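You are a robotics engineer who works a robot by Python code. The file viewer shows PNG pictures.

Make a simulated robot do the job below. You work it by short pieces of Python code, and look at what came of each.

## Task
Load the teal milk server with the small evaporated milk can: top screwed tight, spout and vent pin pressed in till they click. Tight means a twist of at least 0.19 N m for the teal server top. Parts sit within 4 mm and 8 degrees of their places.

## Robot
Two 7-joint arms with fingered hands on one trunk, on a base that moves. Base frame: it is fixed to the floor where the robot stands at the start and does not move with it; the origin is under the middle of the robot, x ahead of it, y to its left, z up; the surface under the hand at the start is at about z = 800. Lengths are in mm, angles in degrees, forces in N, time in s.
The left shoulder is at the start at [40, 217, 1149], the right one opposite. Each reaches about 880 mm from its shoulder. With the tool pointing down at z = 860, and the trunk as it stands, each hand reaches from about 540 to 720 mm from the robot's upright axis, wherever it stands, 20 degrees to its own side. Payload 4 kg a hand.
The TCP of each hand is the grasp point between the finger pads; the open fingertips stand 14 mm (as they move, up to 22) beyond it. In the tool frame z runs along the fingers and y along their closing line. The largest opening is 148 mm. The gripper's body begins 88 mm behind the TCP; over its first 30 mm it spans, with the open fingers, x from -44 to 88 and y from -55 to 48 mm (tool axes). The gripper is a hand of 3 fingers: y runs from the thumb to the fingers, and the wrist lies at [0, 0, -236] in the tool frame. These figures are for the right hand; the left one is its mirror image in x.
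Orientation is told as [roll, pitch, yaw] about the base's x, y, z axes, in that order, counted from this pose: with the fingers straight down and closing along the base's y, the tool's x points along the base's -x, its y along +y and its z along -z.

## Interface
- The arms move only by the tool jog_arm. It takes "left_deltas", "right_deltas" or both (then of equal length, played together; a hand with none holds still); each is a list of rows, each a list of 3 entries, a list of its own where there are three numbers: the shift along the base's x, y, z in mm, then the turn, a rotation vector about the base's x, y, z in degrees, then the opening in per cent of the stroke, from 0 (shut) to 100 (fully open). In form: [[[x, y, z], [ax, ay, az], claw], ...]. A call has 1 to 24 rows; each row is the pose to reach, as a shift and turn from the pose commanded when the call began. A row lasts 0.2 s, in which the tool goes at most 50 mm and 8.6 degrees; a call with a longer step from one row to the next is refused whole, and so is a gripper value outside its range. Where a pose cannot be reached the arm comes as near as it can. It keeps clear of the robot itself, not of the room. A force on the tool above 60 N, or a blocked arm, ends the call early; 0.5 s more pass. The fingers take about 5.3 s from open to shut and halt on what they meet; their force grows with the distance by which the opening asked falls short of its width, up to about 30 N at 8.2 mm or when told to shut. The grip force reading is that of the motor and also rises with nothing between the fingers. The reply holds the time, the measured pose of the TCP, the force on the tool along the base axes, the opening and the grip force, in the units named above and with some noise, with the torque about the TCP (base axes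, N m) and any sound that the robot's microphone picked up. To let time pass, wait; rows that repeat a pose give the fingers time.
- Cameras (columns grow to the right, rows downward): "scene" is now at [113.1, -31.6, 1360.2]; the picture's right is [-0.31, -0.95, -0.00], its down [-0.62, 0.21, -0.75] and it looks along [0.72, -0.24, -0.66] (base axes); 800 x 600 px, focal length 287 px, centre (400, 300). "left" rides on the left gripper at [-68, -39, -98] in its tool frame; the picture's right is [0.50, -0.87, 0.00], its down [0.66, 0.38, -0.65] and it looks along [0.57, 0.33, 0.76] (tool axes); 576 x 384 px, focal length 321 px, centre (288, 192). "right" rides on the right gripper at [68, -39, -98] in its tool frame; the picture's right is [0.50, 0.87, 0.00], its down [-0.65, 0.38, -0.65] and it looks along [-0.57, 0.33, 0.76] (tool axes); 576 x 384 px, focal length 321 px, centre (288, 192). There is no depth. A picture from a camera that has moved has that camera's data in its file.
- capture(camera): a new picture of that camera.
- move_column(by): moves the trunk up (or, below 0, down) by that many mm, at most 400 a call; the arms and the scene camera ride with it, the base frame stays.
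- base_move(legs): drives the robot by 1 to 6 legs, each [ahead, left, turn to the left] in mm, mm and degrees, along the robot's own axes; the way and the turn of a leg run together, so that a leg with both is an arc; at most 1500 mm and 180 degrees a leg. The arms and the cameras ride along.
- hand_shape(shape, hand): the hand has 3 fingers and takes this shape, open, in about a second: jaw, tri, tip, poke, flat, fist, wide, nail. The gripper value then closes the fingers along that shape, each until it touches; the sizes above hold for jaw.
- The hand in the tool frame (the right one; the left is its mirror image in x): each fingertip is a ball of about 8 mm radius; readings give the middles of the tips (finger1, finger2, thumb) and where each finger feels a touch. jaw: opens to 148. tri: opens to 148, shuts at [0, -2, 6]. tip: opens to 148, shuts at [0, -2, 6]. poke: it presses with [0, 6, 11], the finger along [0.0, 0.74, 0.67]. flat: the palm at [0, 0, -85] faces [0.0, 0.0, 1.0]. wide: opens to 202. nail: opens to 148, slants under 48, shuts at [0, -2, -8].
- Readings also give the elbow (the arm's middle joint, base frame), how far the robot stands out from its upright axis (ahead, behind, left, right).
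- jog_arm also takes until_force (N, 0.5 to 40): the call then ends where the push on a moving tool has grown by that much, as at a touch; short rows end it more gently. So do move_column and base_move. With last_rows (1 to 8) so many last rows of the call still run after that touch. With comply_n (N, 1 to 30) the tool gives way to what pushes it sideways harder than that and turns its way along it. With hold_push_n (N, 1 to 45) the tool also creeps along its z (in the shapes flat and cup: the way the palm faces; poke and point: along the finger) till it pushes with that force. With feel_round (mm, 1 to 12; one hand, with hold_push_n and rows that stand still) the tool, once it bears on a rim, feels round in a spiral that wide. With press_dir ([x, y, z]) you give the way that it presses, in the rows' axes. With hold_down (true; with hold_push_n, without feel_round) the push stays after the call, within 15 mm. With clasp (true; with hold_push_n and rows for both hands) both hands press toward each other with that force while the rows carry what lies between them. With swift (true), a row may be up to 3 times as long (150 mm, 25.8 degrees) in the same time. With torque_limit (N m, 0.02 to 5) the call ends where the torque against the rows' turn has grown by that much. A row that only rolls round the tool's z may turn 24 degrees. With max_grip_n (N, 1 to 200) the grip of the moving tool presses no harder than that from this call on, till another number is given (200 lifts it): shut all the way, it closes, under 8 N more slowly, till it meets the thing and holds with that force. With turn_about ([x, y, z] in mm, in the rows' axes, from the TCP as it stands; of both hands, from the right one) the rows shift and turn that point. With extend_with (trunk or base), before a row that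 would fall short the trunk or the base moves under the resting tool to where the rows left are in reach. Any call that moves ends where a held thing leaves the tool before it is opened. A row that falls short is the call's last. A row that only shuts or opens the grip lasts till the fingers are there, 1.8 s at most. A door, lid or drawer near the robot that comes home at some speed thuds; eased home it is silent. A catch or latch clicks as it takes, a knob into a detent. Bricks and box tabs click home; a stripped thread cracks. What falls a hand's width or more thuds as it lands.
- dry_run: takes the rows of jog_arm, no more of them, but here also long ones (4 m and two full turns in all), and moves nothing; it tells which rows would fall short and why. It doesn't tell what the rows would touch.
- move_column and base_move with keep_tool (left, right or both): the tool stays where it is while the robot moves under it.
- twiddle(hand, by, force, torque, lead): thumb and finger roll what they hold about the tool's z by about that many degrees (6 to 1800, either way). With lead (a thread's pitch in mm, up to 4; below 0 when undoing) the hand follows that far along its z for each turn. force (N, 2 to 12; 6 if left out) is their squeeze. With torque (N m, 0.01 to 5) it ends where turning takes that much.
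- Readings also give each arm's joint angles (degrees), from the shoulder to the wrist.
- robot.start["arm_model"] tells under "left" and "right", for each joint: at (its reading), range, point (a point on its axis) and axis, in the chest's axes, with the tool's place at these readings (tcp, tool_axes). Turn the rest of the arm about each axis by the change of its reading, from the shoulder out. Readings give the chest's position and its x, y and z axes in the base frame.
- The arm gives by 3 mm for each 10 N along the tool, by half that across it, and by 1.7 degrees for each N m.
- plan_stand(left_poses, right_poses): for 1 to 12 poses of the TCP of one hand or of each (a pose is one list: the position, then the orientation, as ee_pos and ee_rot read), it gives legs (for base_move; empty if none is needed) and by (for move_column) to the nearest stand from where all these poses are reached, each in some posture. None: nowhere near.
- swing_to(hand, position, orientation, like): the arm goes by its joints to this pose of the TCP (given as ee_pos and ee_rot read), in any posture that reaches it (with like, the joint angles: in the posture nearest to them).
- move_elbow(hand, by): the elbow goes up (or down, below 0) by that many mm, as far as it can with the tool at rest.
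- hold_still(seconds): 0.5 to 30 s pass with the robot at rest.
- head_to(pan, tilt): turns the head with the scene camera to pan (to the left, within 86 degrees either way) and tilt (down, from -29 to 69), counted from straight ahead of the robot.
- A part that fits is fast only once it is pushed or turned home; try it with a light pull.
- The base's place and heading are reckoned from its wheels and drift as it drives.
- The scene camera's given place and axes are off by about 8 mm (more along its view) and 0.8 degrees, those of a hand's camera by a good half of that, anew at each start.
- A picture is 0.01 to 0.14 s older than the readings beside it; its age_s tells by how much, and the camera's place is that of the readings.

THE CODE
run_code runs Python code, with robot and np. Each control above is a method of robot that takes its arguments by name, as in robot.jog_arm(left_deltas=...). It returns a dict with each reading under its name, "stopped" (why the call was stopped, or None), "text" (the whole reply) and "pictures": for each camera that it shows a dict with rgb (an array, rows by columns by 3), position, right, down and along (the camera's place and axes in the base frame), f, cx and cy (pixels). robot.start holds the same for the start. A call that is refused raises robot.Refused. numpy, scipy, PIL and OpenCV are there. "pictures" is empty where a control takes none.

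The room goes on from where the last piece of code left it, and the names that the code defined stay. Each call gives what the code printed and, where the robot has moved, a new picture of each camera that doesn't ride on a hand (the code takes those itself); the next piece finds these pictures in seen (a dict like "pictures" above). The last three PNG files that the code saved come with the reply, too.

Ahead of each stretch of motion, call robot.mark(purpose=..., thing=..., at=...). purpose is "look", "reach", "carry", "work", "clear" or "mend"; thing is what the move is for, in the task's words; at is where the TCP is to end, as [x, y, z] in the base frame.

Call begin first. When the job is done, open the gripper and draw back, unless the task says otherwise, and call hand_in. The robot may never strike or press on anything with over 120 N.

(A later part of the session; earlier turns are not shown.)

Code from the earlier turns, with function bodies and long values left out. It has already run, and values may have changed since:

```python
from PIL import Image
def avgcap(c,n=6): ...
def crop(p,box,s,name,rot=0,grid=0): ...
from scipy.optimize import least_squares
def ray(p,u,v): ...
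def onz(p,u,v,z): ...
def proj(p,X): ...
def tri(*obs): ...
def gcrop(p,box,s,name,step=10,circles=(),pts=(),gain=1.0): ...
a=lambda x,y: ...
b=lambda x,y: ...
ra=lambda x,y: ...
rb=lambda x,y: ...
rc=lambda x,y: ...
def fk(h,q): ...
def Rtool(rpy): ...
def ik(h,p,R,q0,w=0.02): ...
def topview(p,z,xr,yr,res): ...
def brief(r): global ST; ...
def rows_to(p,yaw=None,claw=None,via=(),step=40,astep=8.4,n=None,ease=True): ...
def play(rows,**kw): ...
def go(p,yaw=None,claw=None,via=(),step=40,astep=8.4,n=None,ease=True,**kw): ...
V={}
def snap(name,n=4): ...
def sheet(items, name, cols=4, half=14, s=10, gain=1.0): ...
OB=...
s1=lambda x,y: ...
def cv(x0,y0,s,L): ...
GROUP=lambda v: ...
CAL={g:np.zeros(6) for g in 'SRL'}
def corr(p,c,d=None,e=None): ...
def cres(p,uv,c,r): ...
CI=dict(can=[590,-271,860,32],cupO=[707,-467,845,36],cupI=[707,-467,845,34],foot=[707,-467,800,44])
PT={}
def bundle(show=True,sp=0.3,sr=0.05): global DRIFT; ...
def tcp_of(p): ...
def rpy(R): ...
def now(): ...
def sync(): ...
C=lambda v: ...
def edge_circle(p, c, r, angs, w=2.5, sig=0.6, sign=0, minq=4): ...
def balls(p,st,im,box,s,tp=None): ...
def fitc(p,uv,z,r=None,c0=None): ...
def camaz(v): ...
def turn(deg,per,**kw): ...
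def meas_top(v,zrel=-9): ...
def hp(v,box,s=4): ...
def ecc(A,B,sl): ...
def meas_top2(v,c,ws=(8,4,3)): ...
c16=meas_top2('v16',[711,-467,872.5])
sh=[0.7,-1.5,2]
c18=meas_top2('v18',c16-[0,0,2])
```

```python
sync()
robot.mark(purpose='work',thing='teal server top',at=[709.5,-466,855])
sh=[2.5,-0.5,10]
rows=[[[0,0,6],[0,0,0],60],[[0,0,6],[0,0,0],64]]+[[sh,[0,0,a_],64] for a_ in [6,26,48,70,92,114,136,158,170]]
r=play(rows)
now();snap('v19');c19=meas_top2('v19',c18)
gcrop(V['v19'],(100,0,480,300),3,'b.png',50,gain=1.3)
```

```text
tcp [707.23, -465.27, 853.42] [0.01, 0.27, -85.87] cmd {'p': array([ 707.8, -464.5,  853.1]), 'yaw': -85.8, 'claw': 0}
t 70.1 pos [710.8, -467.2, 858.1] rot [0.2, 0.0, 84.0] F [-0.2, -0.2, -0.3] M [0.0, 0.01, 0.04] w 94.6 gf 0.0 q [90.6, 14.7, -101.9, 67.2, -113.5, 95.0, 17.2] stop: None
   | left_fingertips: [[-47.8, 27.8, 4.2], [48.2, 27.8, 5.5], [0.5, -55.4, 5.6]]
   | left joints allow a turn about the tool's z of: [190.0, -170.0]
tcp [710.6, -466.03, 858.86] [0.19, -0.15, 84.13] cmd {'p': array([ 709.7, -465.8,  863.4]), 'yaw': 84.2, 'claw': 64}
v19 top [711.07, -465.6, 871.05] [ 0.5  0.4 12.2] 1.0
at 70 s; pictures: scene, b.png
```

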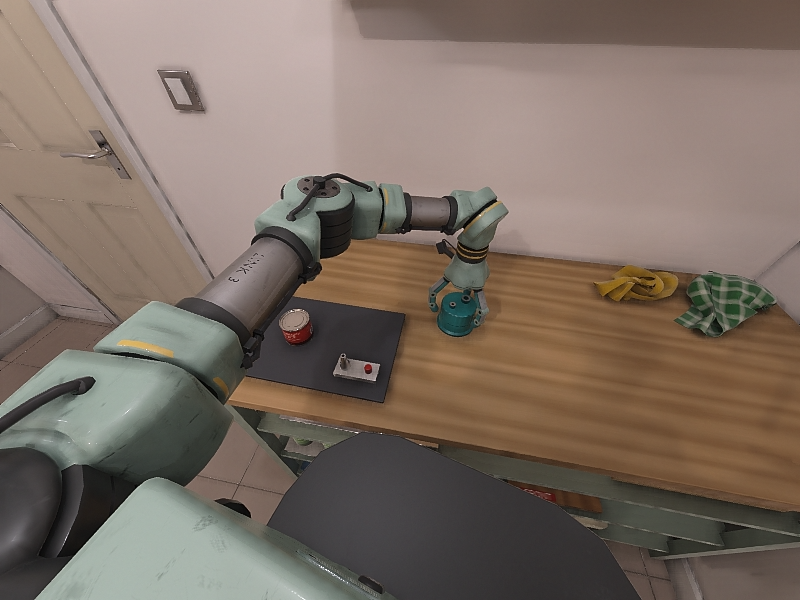

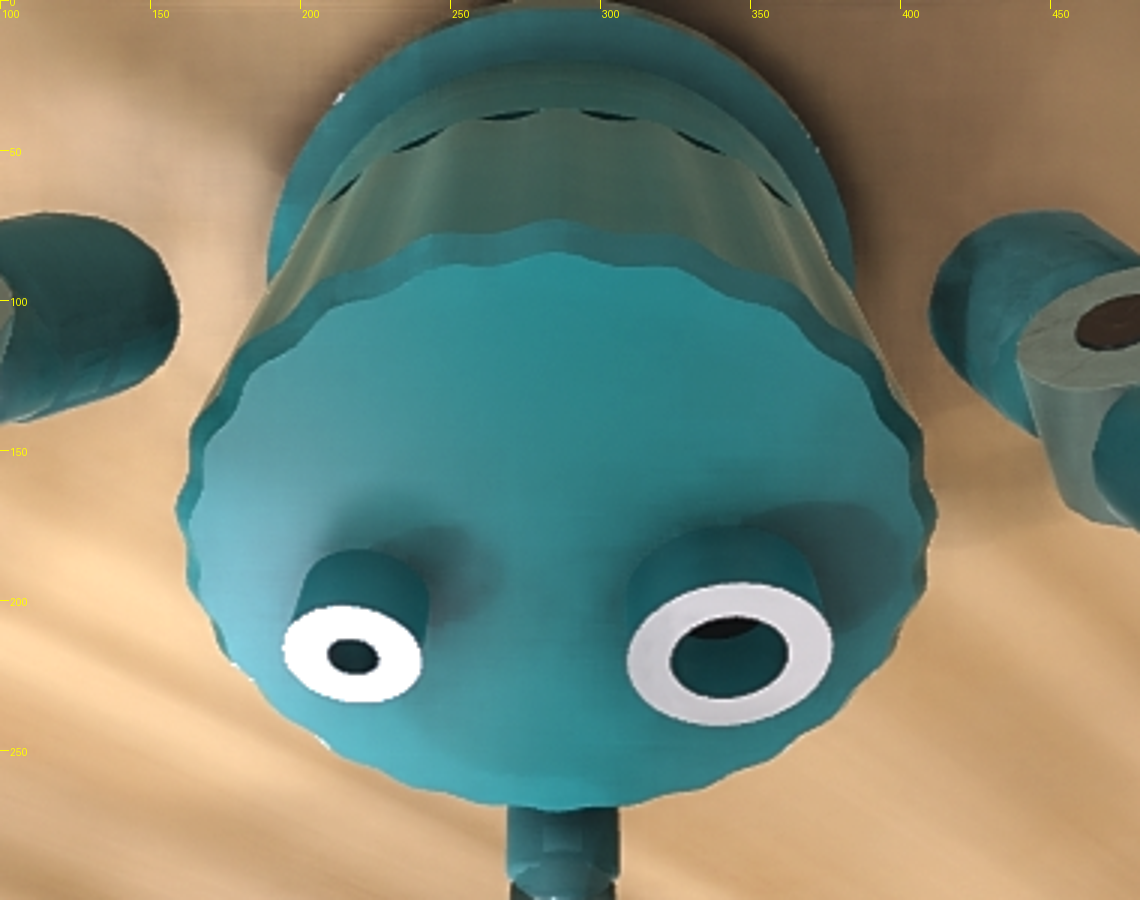

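```python
sync()
r=play([[[0,0,0],[0,0,0],0]],max_grip_n=30)
r=turn(-96,4,hold_push_n=18,torque_limit=0.17)
now();snap('v20');V['S12']=avgcap('scene');c20=meas_top2('v20',c19)
gcrop(V['v20'],(100,0,480,300),3,'b.png',50,gain=1.3);gcrop(C('S12'),(410,260,510,350),9,'c.png',gain=1.3)
```

```text
tcp [710.6, -466.03, 858.86] [0.19, -0.15, 84.13] cmd {'p': array([ 709.7, -465.8,  863.4]), 'yaw': 84.2, 'claw': 64}
t 71.7 pos [710.6, -466.8, 857.2] rot [0.3, -0.1, 83.9] F [0.7, 0.7, -0.2] M [0.03, 0.01, 0.02] w 74.4 gf 30.5 q [90.6, 14.6, -102.0, 67.1, -113.4, 95.0, 17.0] stop: None
   | left_mean force: [0.0, -0.02, -0.1]
   | left_fingertips: [[-40.0, 24.1, 5.9], [37.8, 22.5, 5.6], [0.2, -45.4, 4.8]]
   | left_touch: [[-36.4, 21.1, 5.7], [33.6, 19.0, 5.8], [-0.8, -39.7, 4.2]]
   | left joints allow a turn about the tool's z of: [190.0, -170.0]
t 77.0 pos [710.6, -466.5, 854.6] rot [0.2, -0.2, -11.5] F [-1.8, 3.7, 17.7] M [0.03, 0.06, 0.09] w 74.0 gf 29.9 q [93.8, 13.4, -109.6, 66.7, -105.2, 88.4, -76.5] stop: None
   | left_fingertips: [[-37.9, 24.8, 4.9], [38.8, 21.9, 5.0], [0.2, -45.4, 4.8]]
   | left_touch: [[-34.9, 22.2, 5.0], [35.1, 20.9, 4.8], [-0.7, -39.6, 5.0]]
   | left joints allow a turn about the tool's z of: [90.0, -270.0]
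tcp [711.9, -466.35, 855.86] [0.16, -0.3, -11.69] cmd {'p': array([ 710.6, -466.5,  854.6]), 'yaw': -11.499999999999986, 'claw': 0}
v20 top [709.76, -463.59, 868.13] [-2.1  2.8 12.3] 1.0
at 77 s; pictures: scene, b.png, c.png
```

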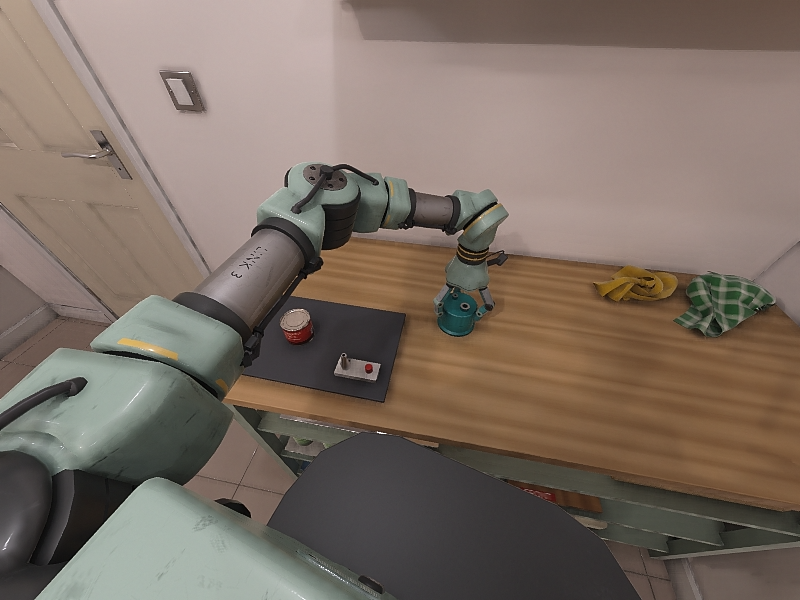

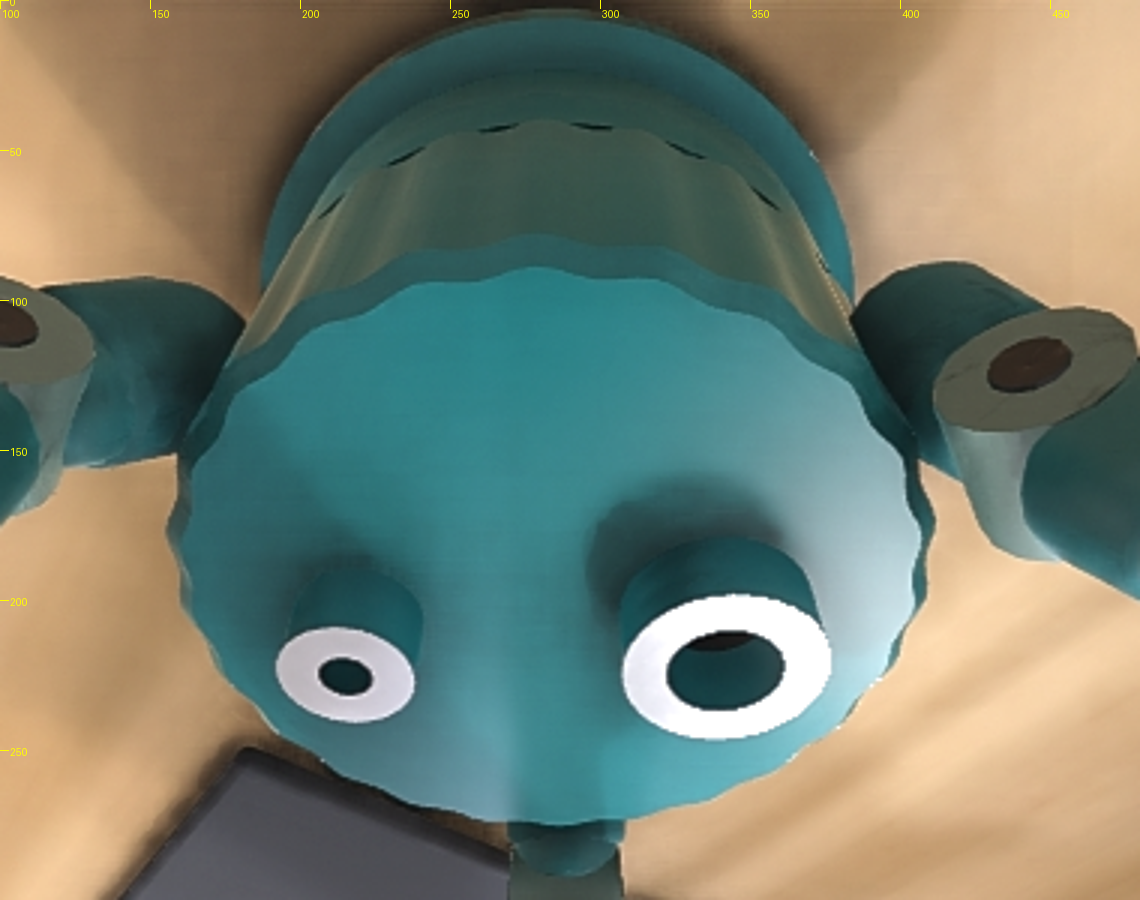

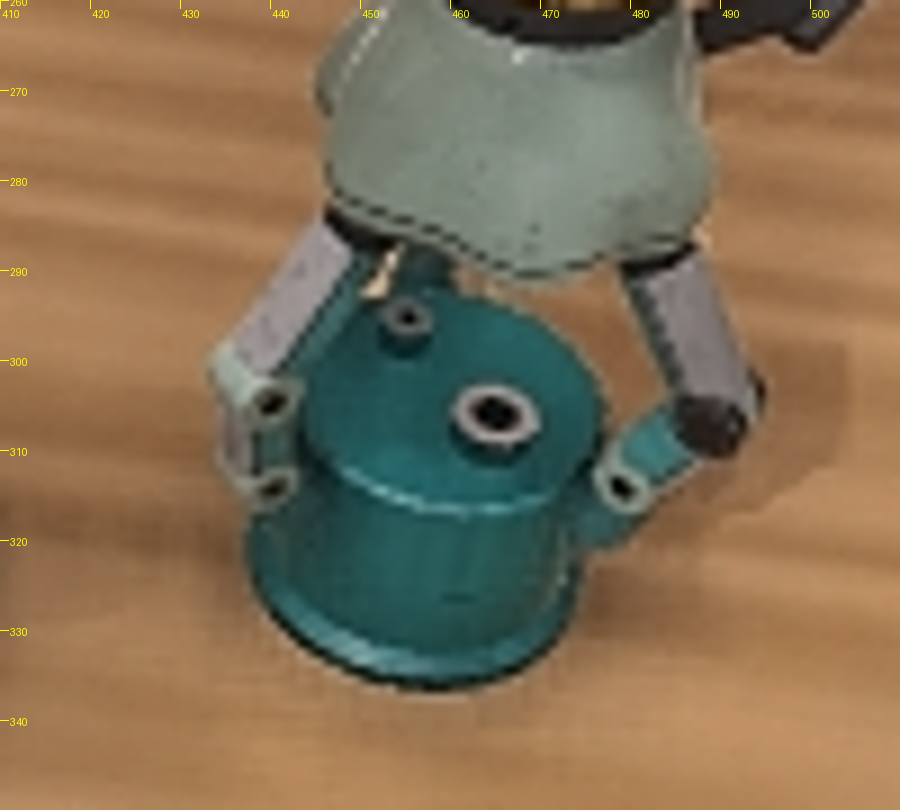

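```python
sync()
r=turn(-60,2.5,hold_push_n=20,torque_limit=0.17)
now();snap('v21');c21=meas_top2('v21',c19)
gcrop(V['v21'],(100,0,480,300),3,'b.png',50,gain=1.3)
```

```text
tcp [711.9, -466.35, 855.86] [0.16, -0.3, -11.69] cmd {'p': array([ 710.6, -466.5,  854.6]), 'yaw': -11.499999999999986, 'claw': 0}
t 79.8 pos [712.6, -467.5, 856.1] rot [0.1, 0.3, -27.5] F [-1.9, 0.1, 4.2] M [0.01, -0.01, 0.0] w 74.4 gf 30.2 q [94.4, 13.0, -110.6, 66.2, -103.6, 88.1, -92.9] stop: stopped in row 8 (left hand): the torque grew by the amount asked; the commanded pose is now the measured one
   | left_fingertips: [[-37.9, 24.8, 4.9], [38.9, 21.2, 4.6], [0.2, -45.4, 4.8]]
   | left_touch: [[-34.6, 22.3, 5.1], [36.6, 19.2, 4.8], [-0.3, -41.0, 4.8]]
   | left joints allow a turn about the tool's z of: [80.0, -290.0]
   | stopped in row 8 (left hand): the torque grew by the amount asked; the commanded pose is now the measured one
tcp [712.42, -468.01, 856.05] [-0.01, 0.22, -27.56] cmd {'p': array([ 712.6, -467.5,  856.1]), 'yaw': -27.499999999999986, 'claw': 0}
v21 top [710.29, -465.09, 867.88] [-2.1  2.9 11.8] 1.0
at 80 s; pictures: scene, b.png
```

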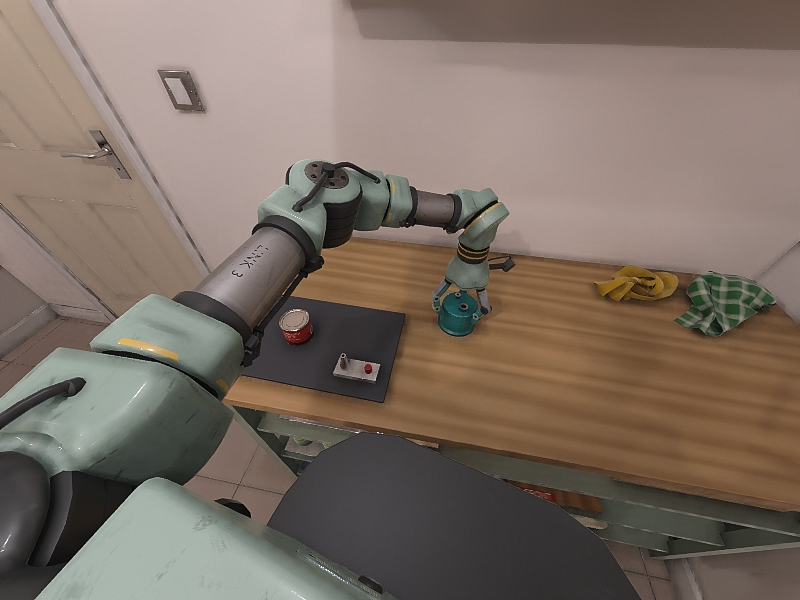

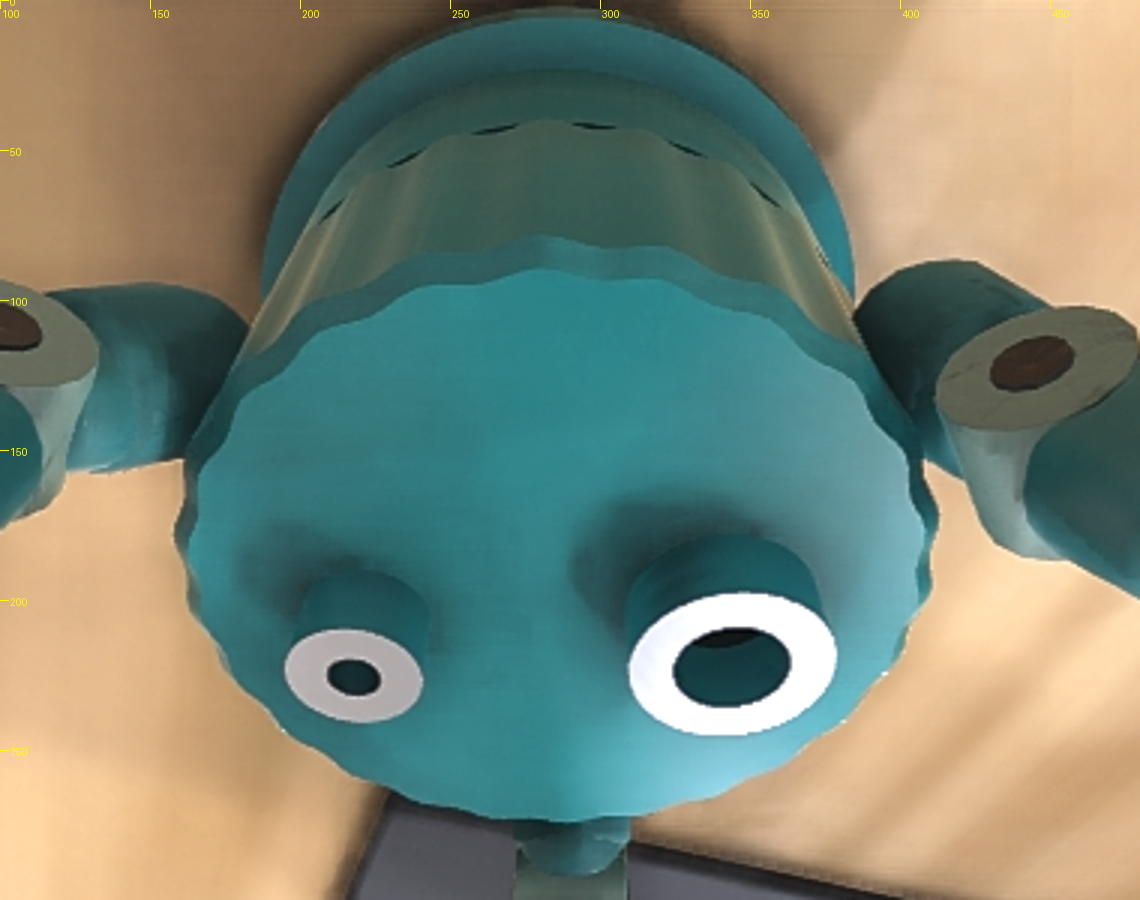

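```python
sync()
rows=[[[0,0,0],[0,0,0],0]]*3+[[[0,0,0],[0,0,-a_],0] for a_ in range(1,15)]
r=play(rows,hold_push_n=22,torque_limit=0.27)
now();snap('v22');c22=meas_top2('v22',c19)
```

```text
tcp [712.42, -468.01, 856.05] [-0.01, 0.22, -27.56] cmd {'p': array([ 712.6, -467.5,  856.1]), 'yaw': -27.499999999999986, 'claw': 0}
t 81.9 pos [713.7, -467.9, 855.1] rot [-0.1, 0.2, -30.0] F [-1.5, 1.0, 4.7] M [-0.03, -0.03, 0.06] w 74.4 gf 30.0 q [94.4, 12.8, -110.7, 65.5, -103.2, 87.9, -95.8] stop: stopped in row 7 (left hand): the torque grew by the amount asked; the commanded pose is now the measured one
   | left_fingertips: [[-37.0, 24.3, 4.9], [39.9, 21.2, 4.6], [0.2, -45.4, 4.8]]
   | left_touch: [[-33.8, 22.0, 5.1], [35.7, 18.9, 4.2], [-0.3, -40.3, 5.1]]
   | left joints allow a turn about the tool's z of: [70.0, -290.0]
   | stopped in row 7 (left hand): the torque grew by the amount asked; the commanded pose is now the measured one
tcp [714.84, -469.15, 855.48] [-0.23, 0.12, -29.92] cmd {'p': array([ 713.7, -467.9,  855.1]), 'yaw': -29.999999999999986, 'claw': 0}
v22 top [712.46, -465.96, 867.51] [-2.4  3.2 12. ] 1.0
at 82 s; pictures: scene
```

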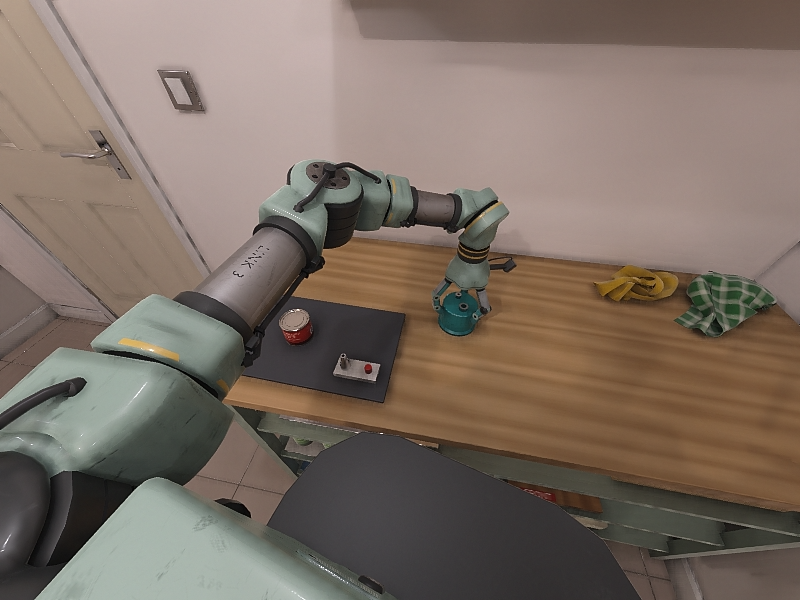

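```python
sync()
rows=[[[0,0,0],[0,0,0],0]]*3+[[[0,0,0],[0,0,-a_],0] for a_ in (1.5,3,4)]
r=play(rows,hold_push_n=22,torque_limit=0.36)
now();snap('v23');c23=meas_top2('v23',c22)
```

```text
tcp [714.84, -469.15, 855.48] [-0.23, 0.12, -29.92] cmd {'p': array([ 713.7, -467.9,  855.1]), 'yaw': -29.999999999999986, 'claw': 0}
t 83.5 pos [712.8, -467.0, 854.8] rot [0.1, 0.0, -33.4] F [-1.5, 2.0, 21.5] M [0.01, 0.11, 0.35] w 74.2 gf 29.9 q [94.1, 12.4, -111.0, 64.8, -103.1, 87.6, -99.5] stop: None
   | left_fingertips: [[-36.5, 25.6, 4.9], [41.0, 19.6, 5.4], [0.2, -45.4, 4.8]]
   | left_touch: [[-32.7, 22.7, 4.6], [36.8, 18.5, 5.2], [0.1, -40.4, 4.6]]
   | left joints allow a turn about the tool's z of: [70.0, -280.0]
tcp [715.49, -469.0, 854.92] [-0.01, -0.15, -33.41] cmd {'p': array([ 712.8, -467. ,  854.8]), 'yaw': -33.39999999999999, 'claw': 0}
v23 top [713.16, -465.33, 867.73] [-2.3  3.7 12.8] 1.1
at 84 s; pictures: scene
```

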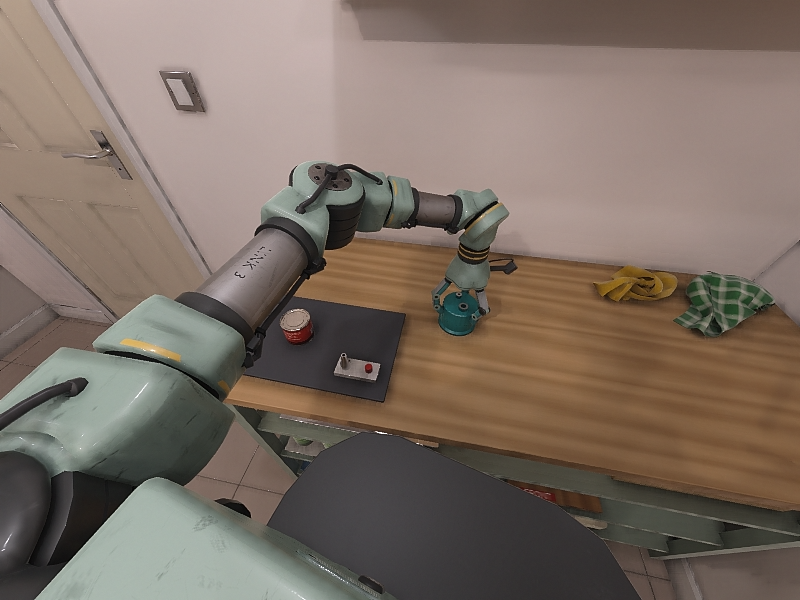

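```python
sync()
robot.mark(purpose='clear',thing='teal server top',at=[713,-467,915])
rows=[[[0,0,10],[0,0,0.5],60],[[0,0,10],[0,0,0.5],66]]+[[[-1,1.5,z],[0,0,0.5+a_],66] for z,a_ in ((18,0),(34,3),(54,9),(72,16))]
r=play(rows)
sync();snap('v24');V['S13']=avgcap('scene');c24=meas_top2('v24',[714,-466,869])
gcrop(V['v24'],(0,0,576,384),2,'b.png',50)
sp=PT['spouttop'];pn=PT['pintop'];zt=PT['tr2'][2];print(sp,pn,zt)
ims=[]
for v in ['v3','v1','R0','S0','S13']:
    p=C(v);u=proj(p,[sp[0],sp[1],zt+16]);dist=(sp-p['position'])@p['along'];h=int(32*p['f']/dist)
    ims.append(gcrop(p,(int(u[0])-h,int(u[1])-h,int(u[0])+h,int(u[1])+h),440/(2*h),'t.png',0,circles=[([sp[0],sp[1],zt],10),(sp,5)],gain=1.3).resize((440,440)))
v='v5';p=C(v);ims.append(gcrop(p,(0,0,100,100),4.4,'t.png',0,circles=[([sp[0],sp[1],zt],10),([sp[0],sp[1],zt+6],10)]).resize((440,440)))
o=Image.new('RGB',(1320,880))
for i,im in enumerate(ims): o.paste(im,(i%3*440,i//3*440))
import os;os.remove('t.png');o.save('c.png')
```

```text
tcp [715.49, -469.0, 854.92] [-0.01, -0.15, -33.41] cmd {'p': array([ 712.8, -467. ,  854.8]), 'yaw': -33.39999999999999, 'claw': 0}
t 85.9 pos [713.4, -464.6, 913.0] rot [0.1, 0.1, -17.6] F [-0.4, -0.2, 0.4] M [-0.01, -0.02, -0.01] w 97.7 gf 0.0 q [100.2, 13.7, -109.9, 67.2, -101.9, 93.3, -85.6] stop: None
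   | left_fingertips: [[-48.9, 29.1, 6.4], [48.9, 28.5, 5.8], [0.8, -56.6, 5.9]]
   | left joints allow a turn about the tool's z of: [80.0, -280.0]
tcp [714.22, -466.29, 913.31] [0.06, 0.06, -17.58] cmd {'p': array([ 714.5, -467.5,  926.9]), 'yaw': -16.89999999999999, 'claw': 66}
v24 top [712.22, -466.82, 865.98] [ -2.   -0.5 -47.3] 1.1
[ 483.2 -287.5  863.7] [ 493.8 -336.5  836.9] 823.6732508620074
at 86 s; pictures: scene, b.png, c.png
```

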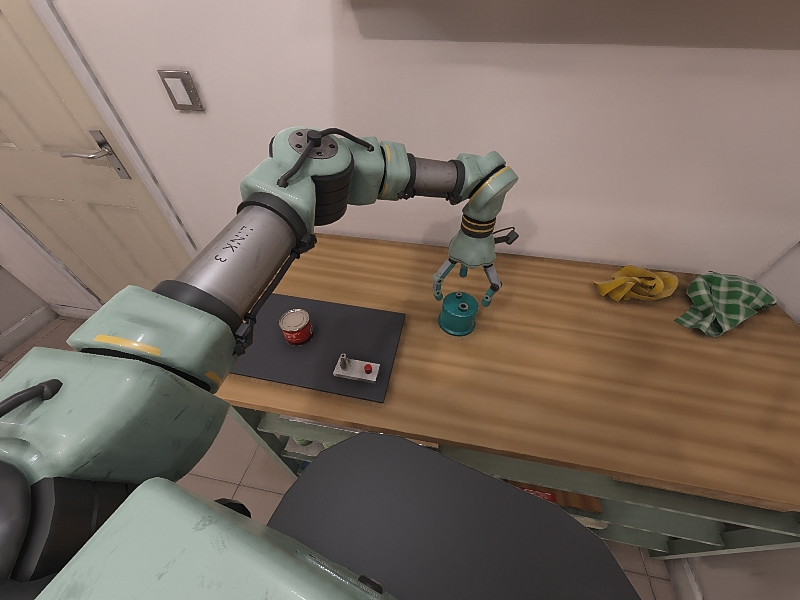

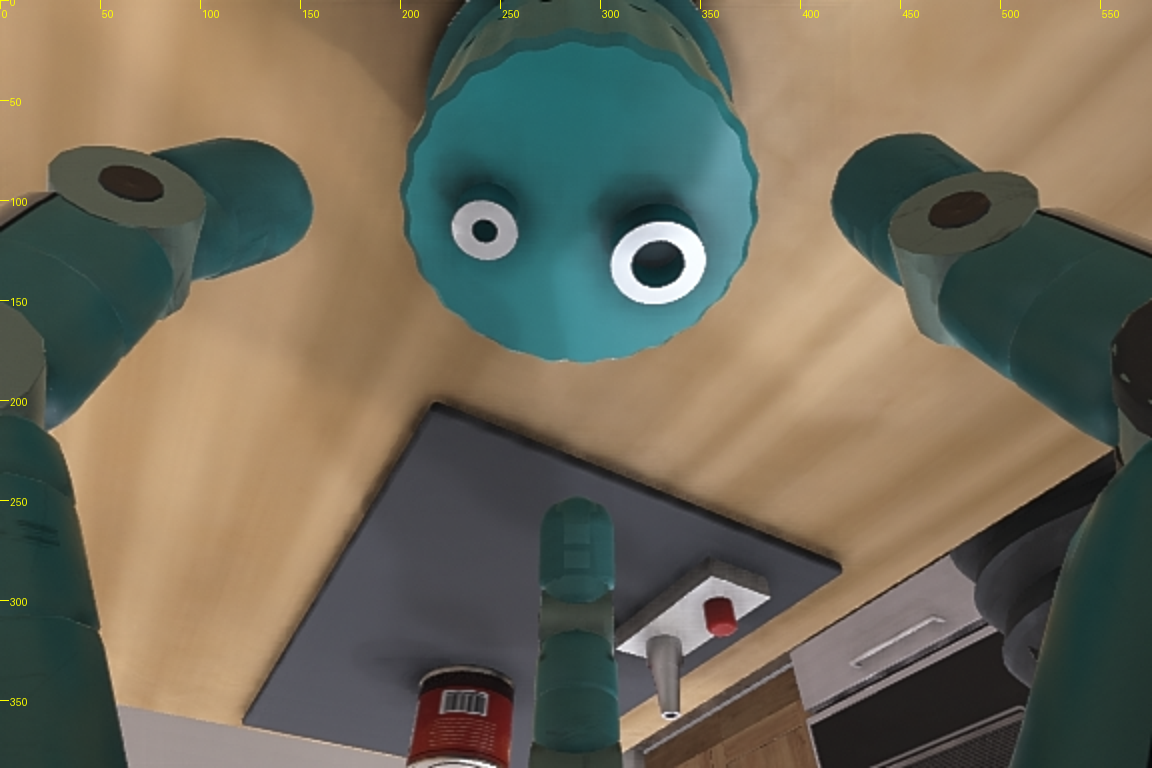

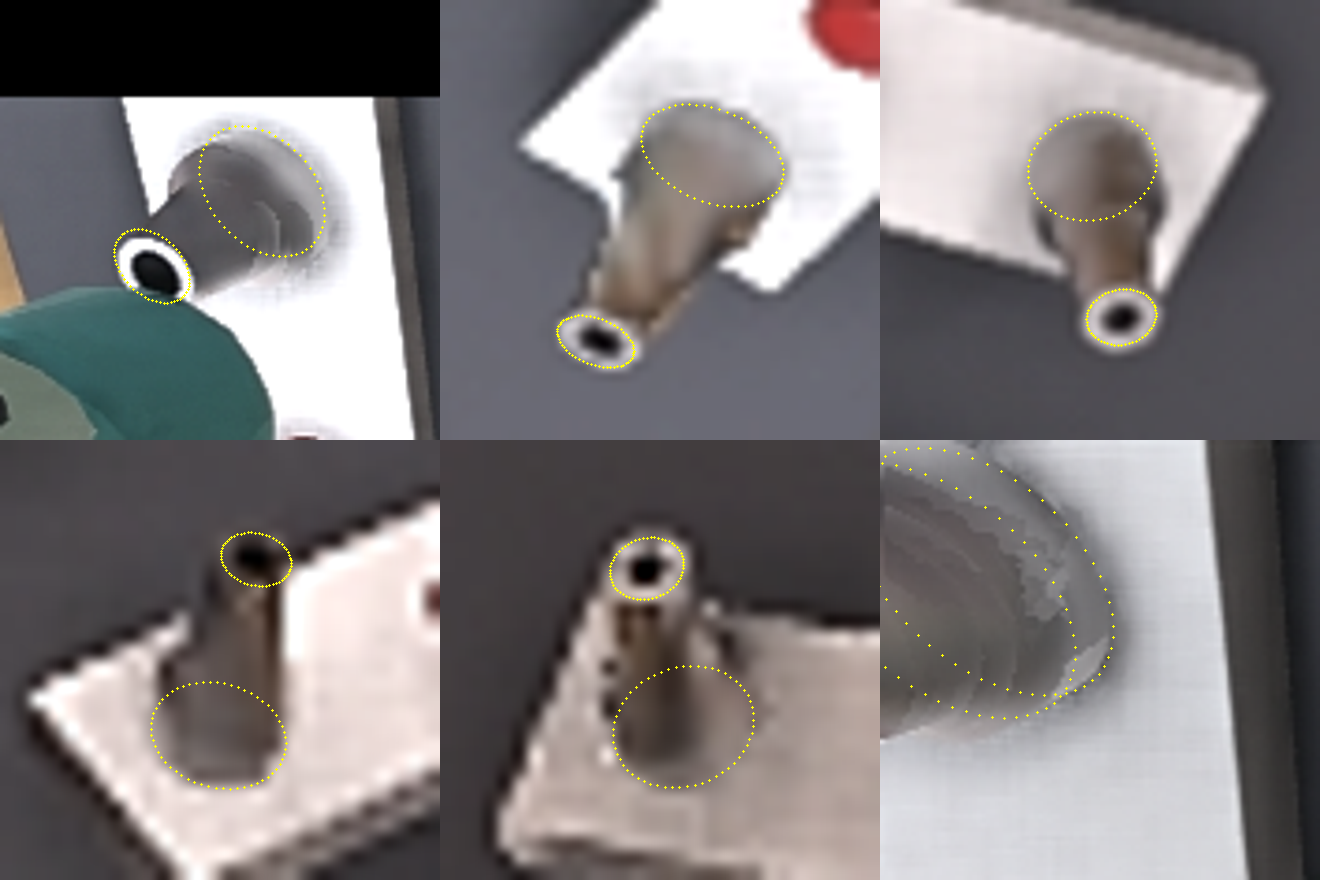

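```python
robot.mark(purpose='reach',thing='spout',at=[483,-287.5,849])
r=go([483.2,-287.5,888],yaw=0,claw=28,via=[[640,-410,935],[483,-287.5,935]],step=32)
now();snap('v25')
p=C('v25')
gcrop(p,(150,0,430,240),4,'b.png',circles=[([sp[0],sp[1],zt],10),(sp,5),(pn,8)],pts=[PT[k] for k in ['tr1','tr2','tr3','tr4']])
p=C('v24')
gcrop(p,(300,270,400,370),10,'a.png',circles=[([sp[0],sp[1],zt],10),([sp[0],sp[1],zt+12],10),(sp,5),(pn,8)],pts=[PT[k] for k in ['tr1','tr2','tr3','tr4']],gain=1.2)
```

```text
t 89.3 pos [480.6, -287.7, 890.4] rot [-0.3, 0.1, -0.5] F [0.3, -0.5, -0.5] M [0.01, -0.02, 0.0] w 39.9 gf 0.1 q [105.5, 57.8, -114.3, 131.4, -117.9, 90.6, -45.7] stop: None
   | left_fingertips: [[-24.6, 13.7, 6.2], [23.7, 14.6, 6.3], [-0.1, -27.3, 6.3]]
   | left joints allow a turn about the tool's z of: [130.0, -260.0]
tcp [481.38, -288.48, 889.93] [-0.33, 0.13, -0.66] cmd {'p': array([ 483.2, -287.5,  888. ]), 'yaw': 7.105427357601002e-15, 'claw': 28.0}
at 89 s; pictures: scene, b.png, a.png
```

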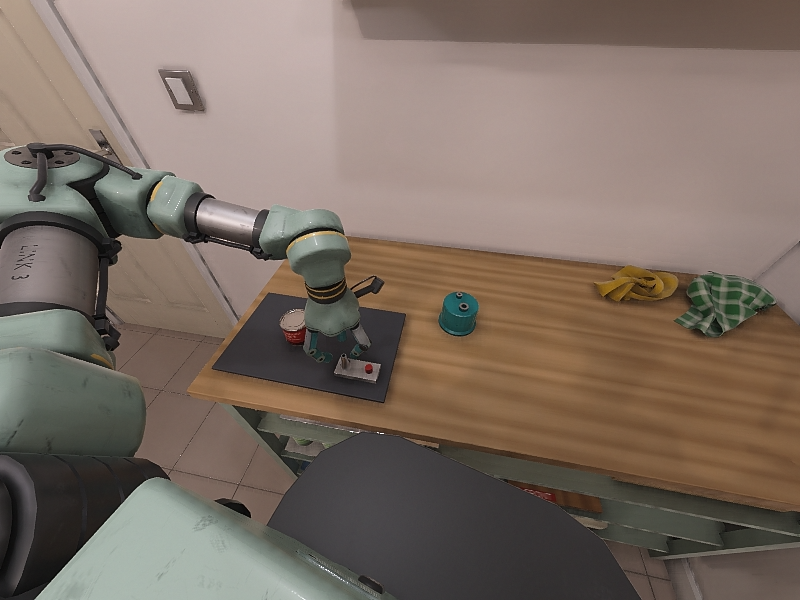

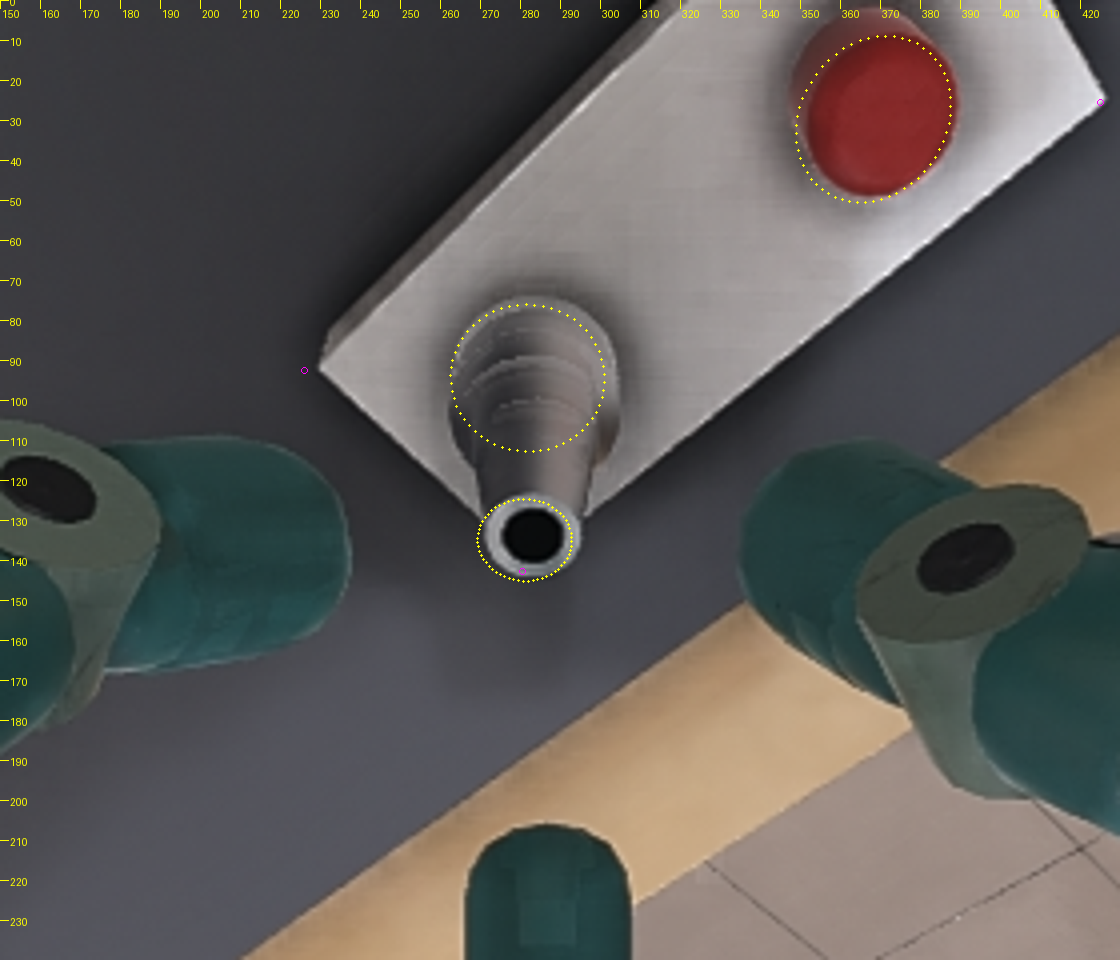

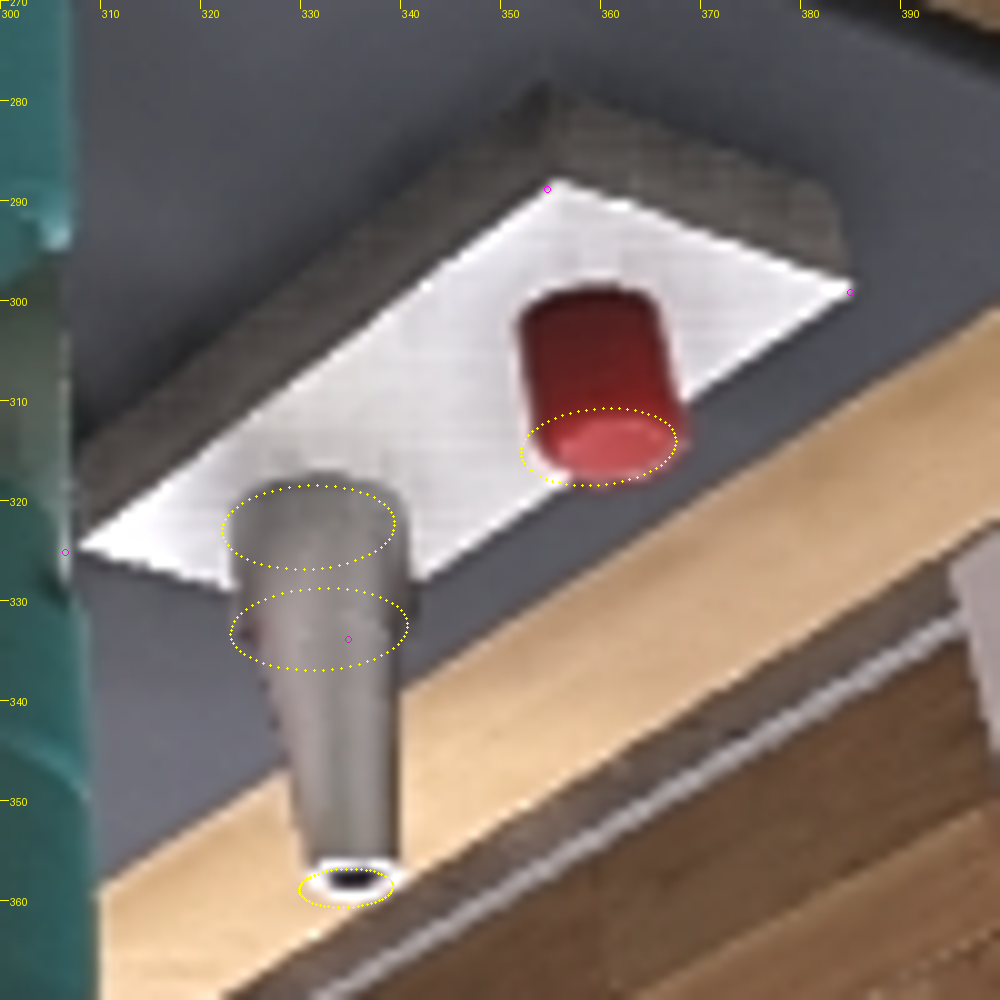

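```python
q=lambda x,y:(150+x/4,y/4)
OB.update({('v25','tr4'):q(317,369),('v25','tr1'):q(1107,98),('v25','spouttop'):q(533,536),('v25','pintop'):q(883,117)})
q=lambda x,y:(300+x/10,270+y/10)
OB.update({('v24','tr4'):q(76,546),('v24','tr1'):q(858,287),('v24','tr2'):q(554,180),('v24','spouttop'):q(353,879),('v24','pintop'):q(613,443)})
e=bundle(False,sp=0.6,sr=0.08);print(CAL['L'],e['v25'],e['v24'],PT['spouttop'],PT['pintop'],PT['tr2'])
s25=onz(C('v25'),*OB['v25','spouttop'],PT['spouttop'][2]);print(s25)
sync()
r=go([s25[0],s25[1],849],via=[[s25[0],s25[1],875]],claw=18,step=10)
p,_=now();snap('v26')
p=C('v26')
im=gcrop(p,(150,60,430,300),4,'b.png',circles=[([s25[0],s25[1],zt],10.5),([s25[0],s25[1],zt+12],10.5),(s25,5)]);balls(p,'v26',im,(150,60),4);im.save('b.png')
```

```text
[ 0.7  1.4  7.5 -0.  -0.1  0.2] [-0.2  0.4 -0.2 -0.  -0.   0. ] [-0.2  0.2  0.  -0.  -0.   0. ] [ 483.  -287.7  863.8] [ 493.6 -336.9  837.3] [ 517.3 -352.4  823.8]
[ 483.3 -288.1  863.8]
tcp [481.38, -288.48, 889.93] [-0.33, 0.13, -0.66] cmd {'p': array([ 483.2, -287.5,  888. ]), 'yaw': 7.105427357601002e-15, 'claw': 28.0}
t 90.9 pos [482.4, -289.1, 849.7] rot [-0.3, 0.1, -0.5] F [0.4, -0.1, 0.1] M [0.0, 0.0, 0.01] w 27.8 gf 0.0 q [99.5, 56.8, -115.8, 129.8, -122.8, 86.4, -43.0] stop: None
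   | left_fingertips: [[-17.8, 10.7, 6.4], [18.2, 10.8, 5.8], [0.0, -20.8, 5.2]]
   | left joints allow a turn about the tool's z of: [140.0, -250.0]
tcp [484.18, -289.27, 848.88] [-0.17, 0.17, -0.61] cmd {'p': array([ 483.3, -288.1,  849. ]), 'yaw': 7.105427357601002e-15, 'claw': 18.0}
at 91 s; pictures: scene, b.png
```

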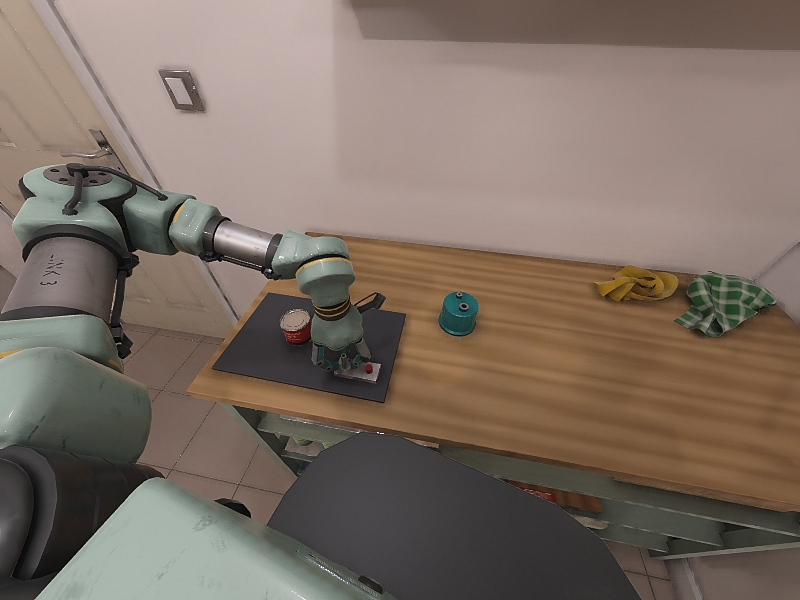

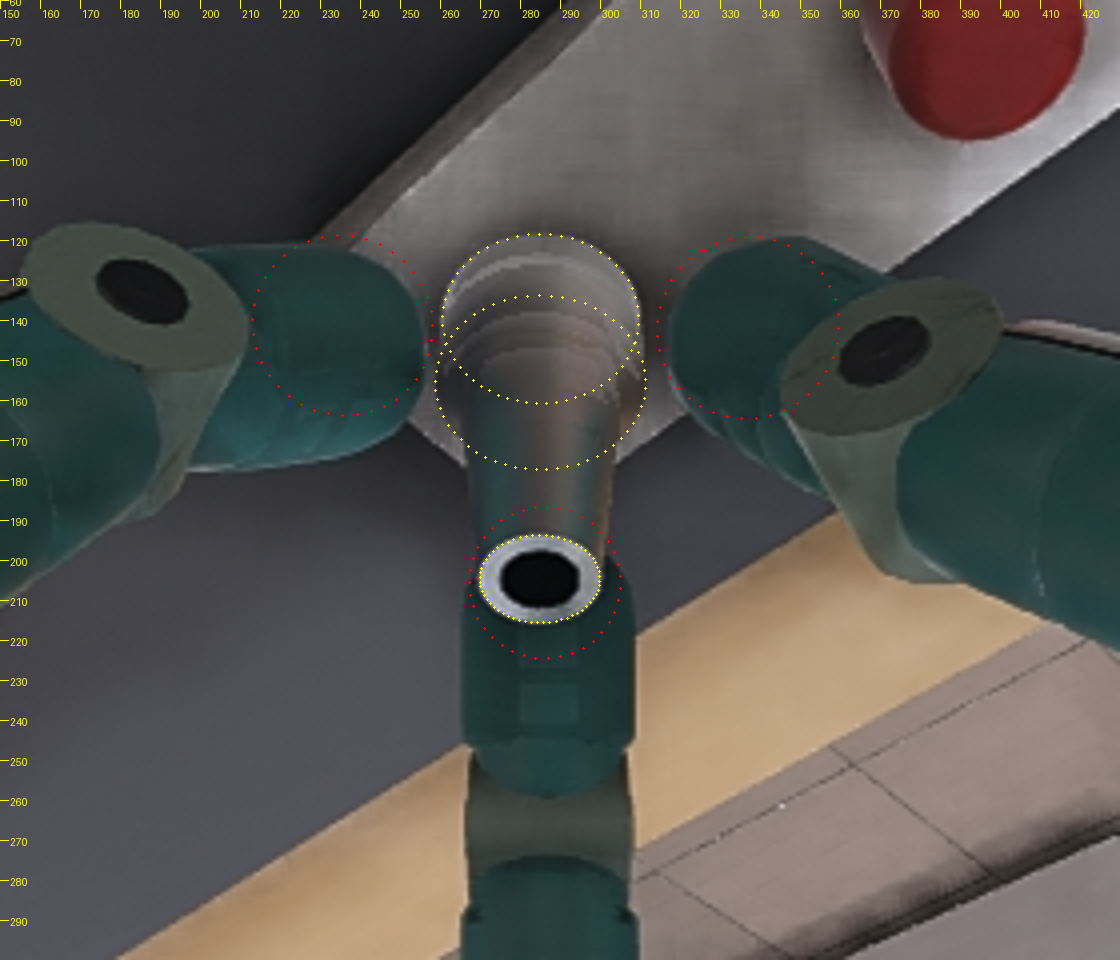

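```python
sh=[-0.9,1.2,0]
r=play([[sh,[0,0,0],14],[sh,[0,0,0],0]],max_grip_n=15)
now();snap('v27')
p=C('v27')
im=gcrop(p,(150,60,430,300),4,'b.png',circles=[([s25[0],s25[1],zt],10.5),(s25,5)])
# sockets from the picture taken on the way up
p=C('v24')
def ring(p,c,r,w=(5,2),sign=0,fixr=False,angs=np.arange(0,360,8),fixz=False):
    c=np.array(c,float)
    for w_ in w:
        uv=edge_circle(p,c,r,angs,w=w_,sign=sign)
        if fixz and fixr: s=least_squares(lambda x:cres(p,uv,np.r_[x,c[2]],r),c[:2],loss='soft_l1');c=np.r_[s.x,c[2]]
        elif fixr: s=least_squares(lambda x:cres(p,uv,x,r),c,loss='soft_l1');c=s.x
        else: s=least_squares(lambda x:cres(p,uv,np.r_[x[:2],c[2]],x[2]),np.r_[c[:2],r],loss='soft_l1');c=np.r_[s.x[:2],c[2]];r=s.x[2]
    return c,r,float(np.sqrt(np.mean(s.fun**2))),uv
for nm,ro,ri in [('bigh',10.6,6.1),('smallh',6.9,2.7)]:
    for r_,sg in((ro,-1),(ri,1)):
        c,rr,rms,_=ring(C('v9'),PT[nm],r_,w=(3,2),sign=sg);print(nm,c,round(rr,2),round(rms,2))
print(CI['top'])
for uv,ro in [((329,131.5),10.6),((242.5,115),6.9)]:
    c,rr,rms,_=ring(p,onz(p,*uv,878),ro,sign=-1);print(c,round(rr,2),rms)
```

```text
t 92.5 pos [483.3, -286.2, 849.0] rot [-0.3, 0.1, -0.5] F [0.1, 0.2, -0.4] M [-0.01, -0.02, 0.0] w 12.5 gf 14.9 q [99.6, 57.1, -115.9, 130.0, -122.7, 86.5, -43.2] stop: None
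   | left_fingertips: [[-12.3, 7.3, 6.0], [11.1, 5.6, 6.1], [0.2, -12.9, 4.7]]
   | left_touch: [[-7.5, 4.9, 6.8], [6.4, 4.6, 7.1], [0.2, -7.9, 6.2]]
   | left joints allow a turn about the tool's z of: [140.0, -250.0]
tcp [483.88, -287.68, 849.53] [-0.28, 0.1, -0.59] cmd {'p': array([ 482.4, -286.9,  849. ]), 'yaw': 7.105427357601002e-15, 'claw': 0}
bigh [526.1 -42.2 854.9] 10.57 0.12
bigh [526.1 -42.2 854.9] 6.07 0.09
smallh [563.3 -30.3 854.9] 7.09 0.1
smallh [563.3 -30.3 854.9] 2.75 0.08
[543.1 -36.4 844.5  40.9]
[ 697.7 -476.9  878. ] 10.76 0.10632516274284905
[ 732.  -457.1  878. ] 7.17 0.08980253408338862
at 93 s; pictures: scene, b.png
```

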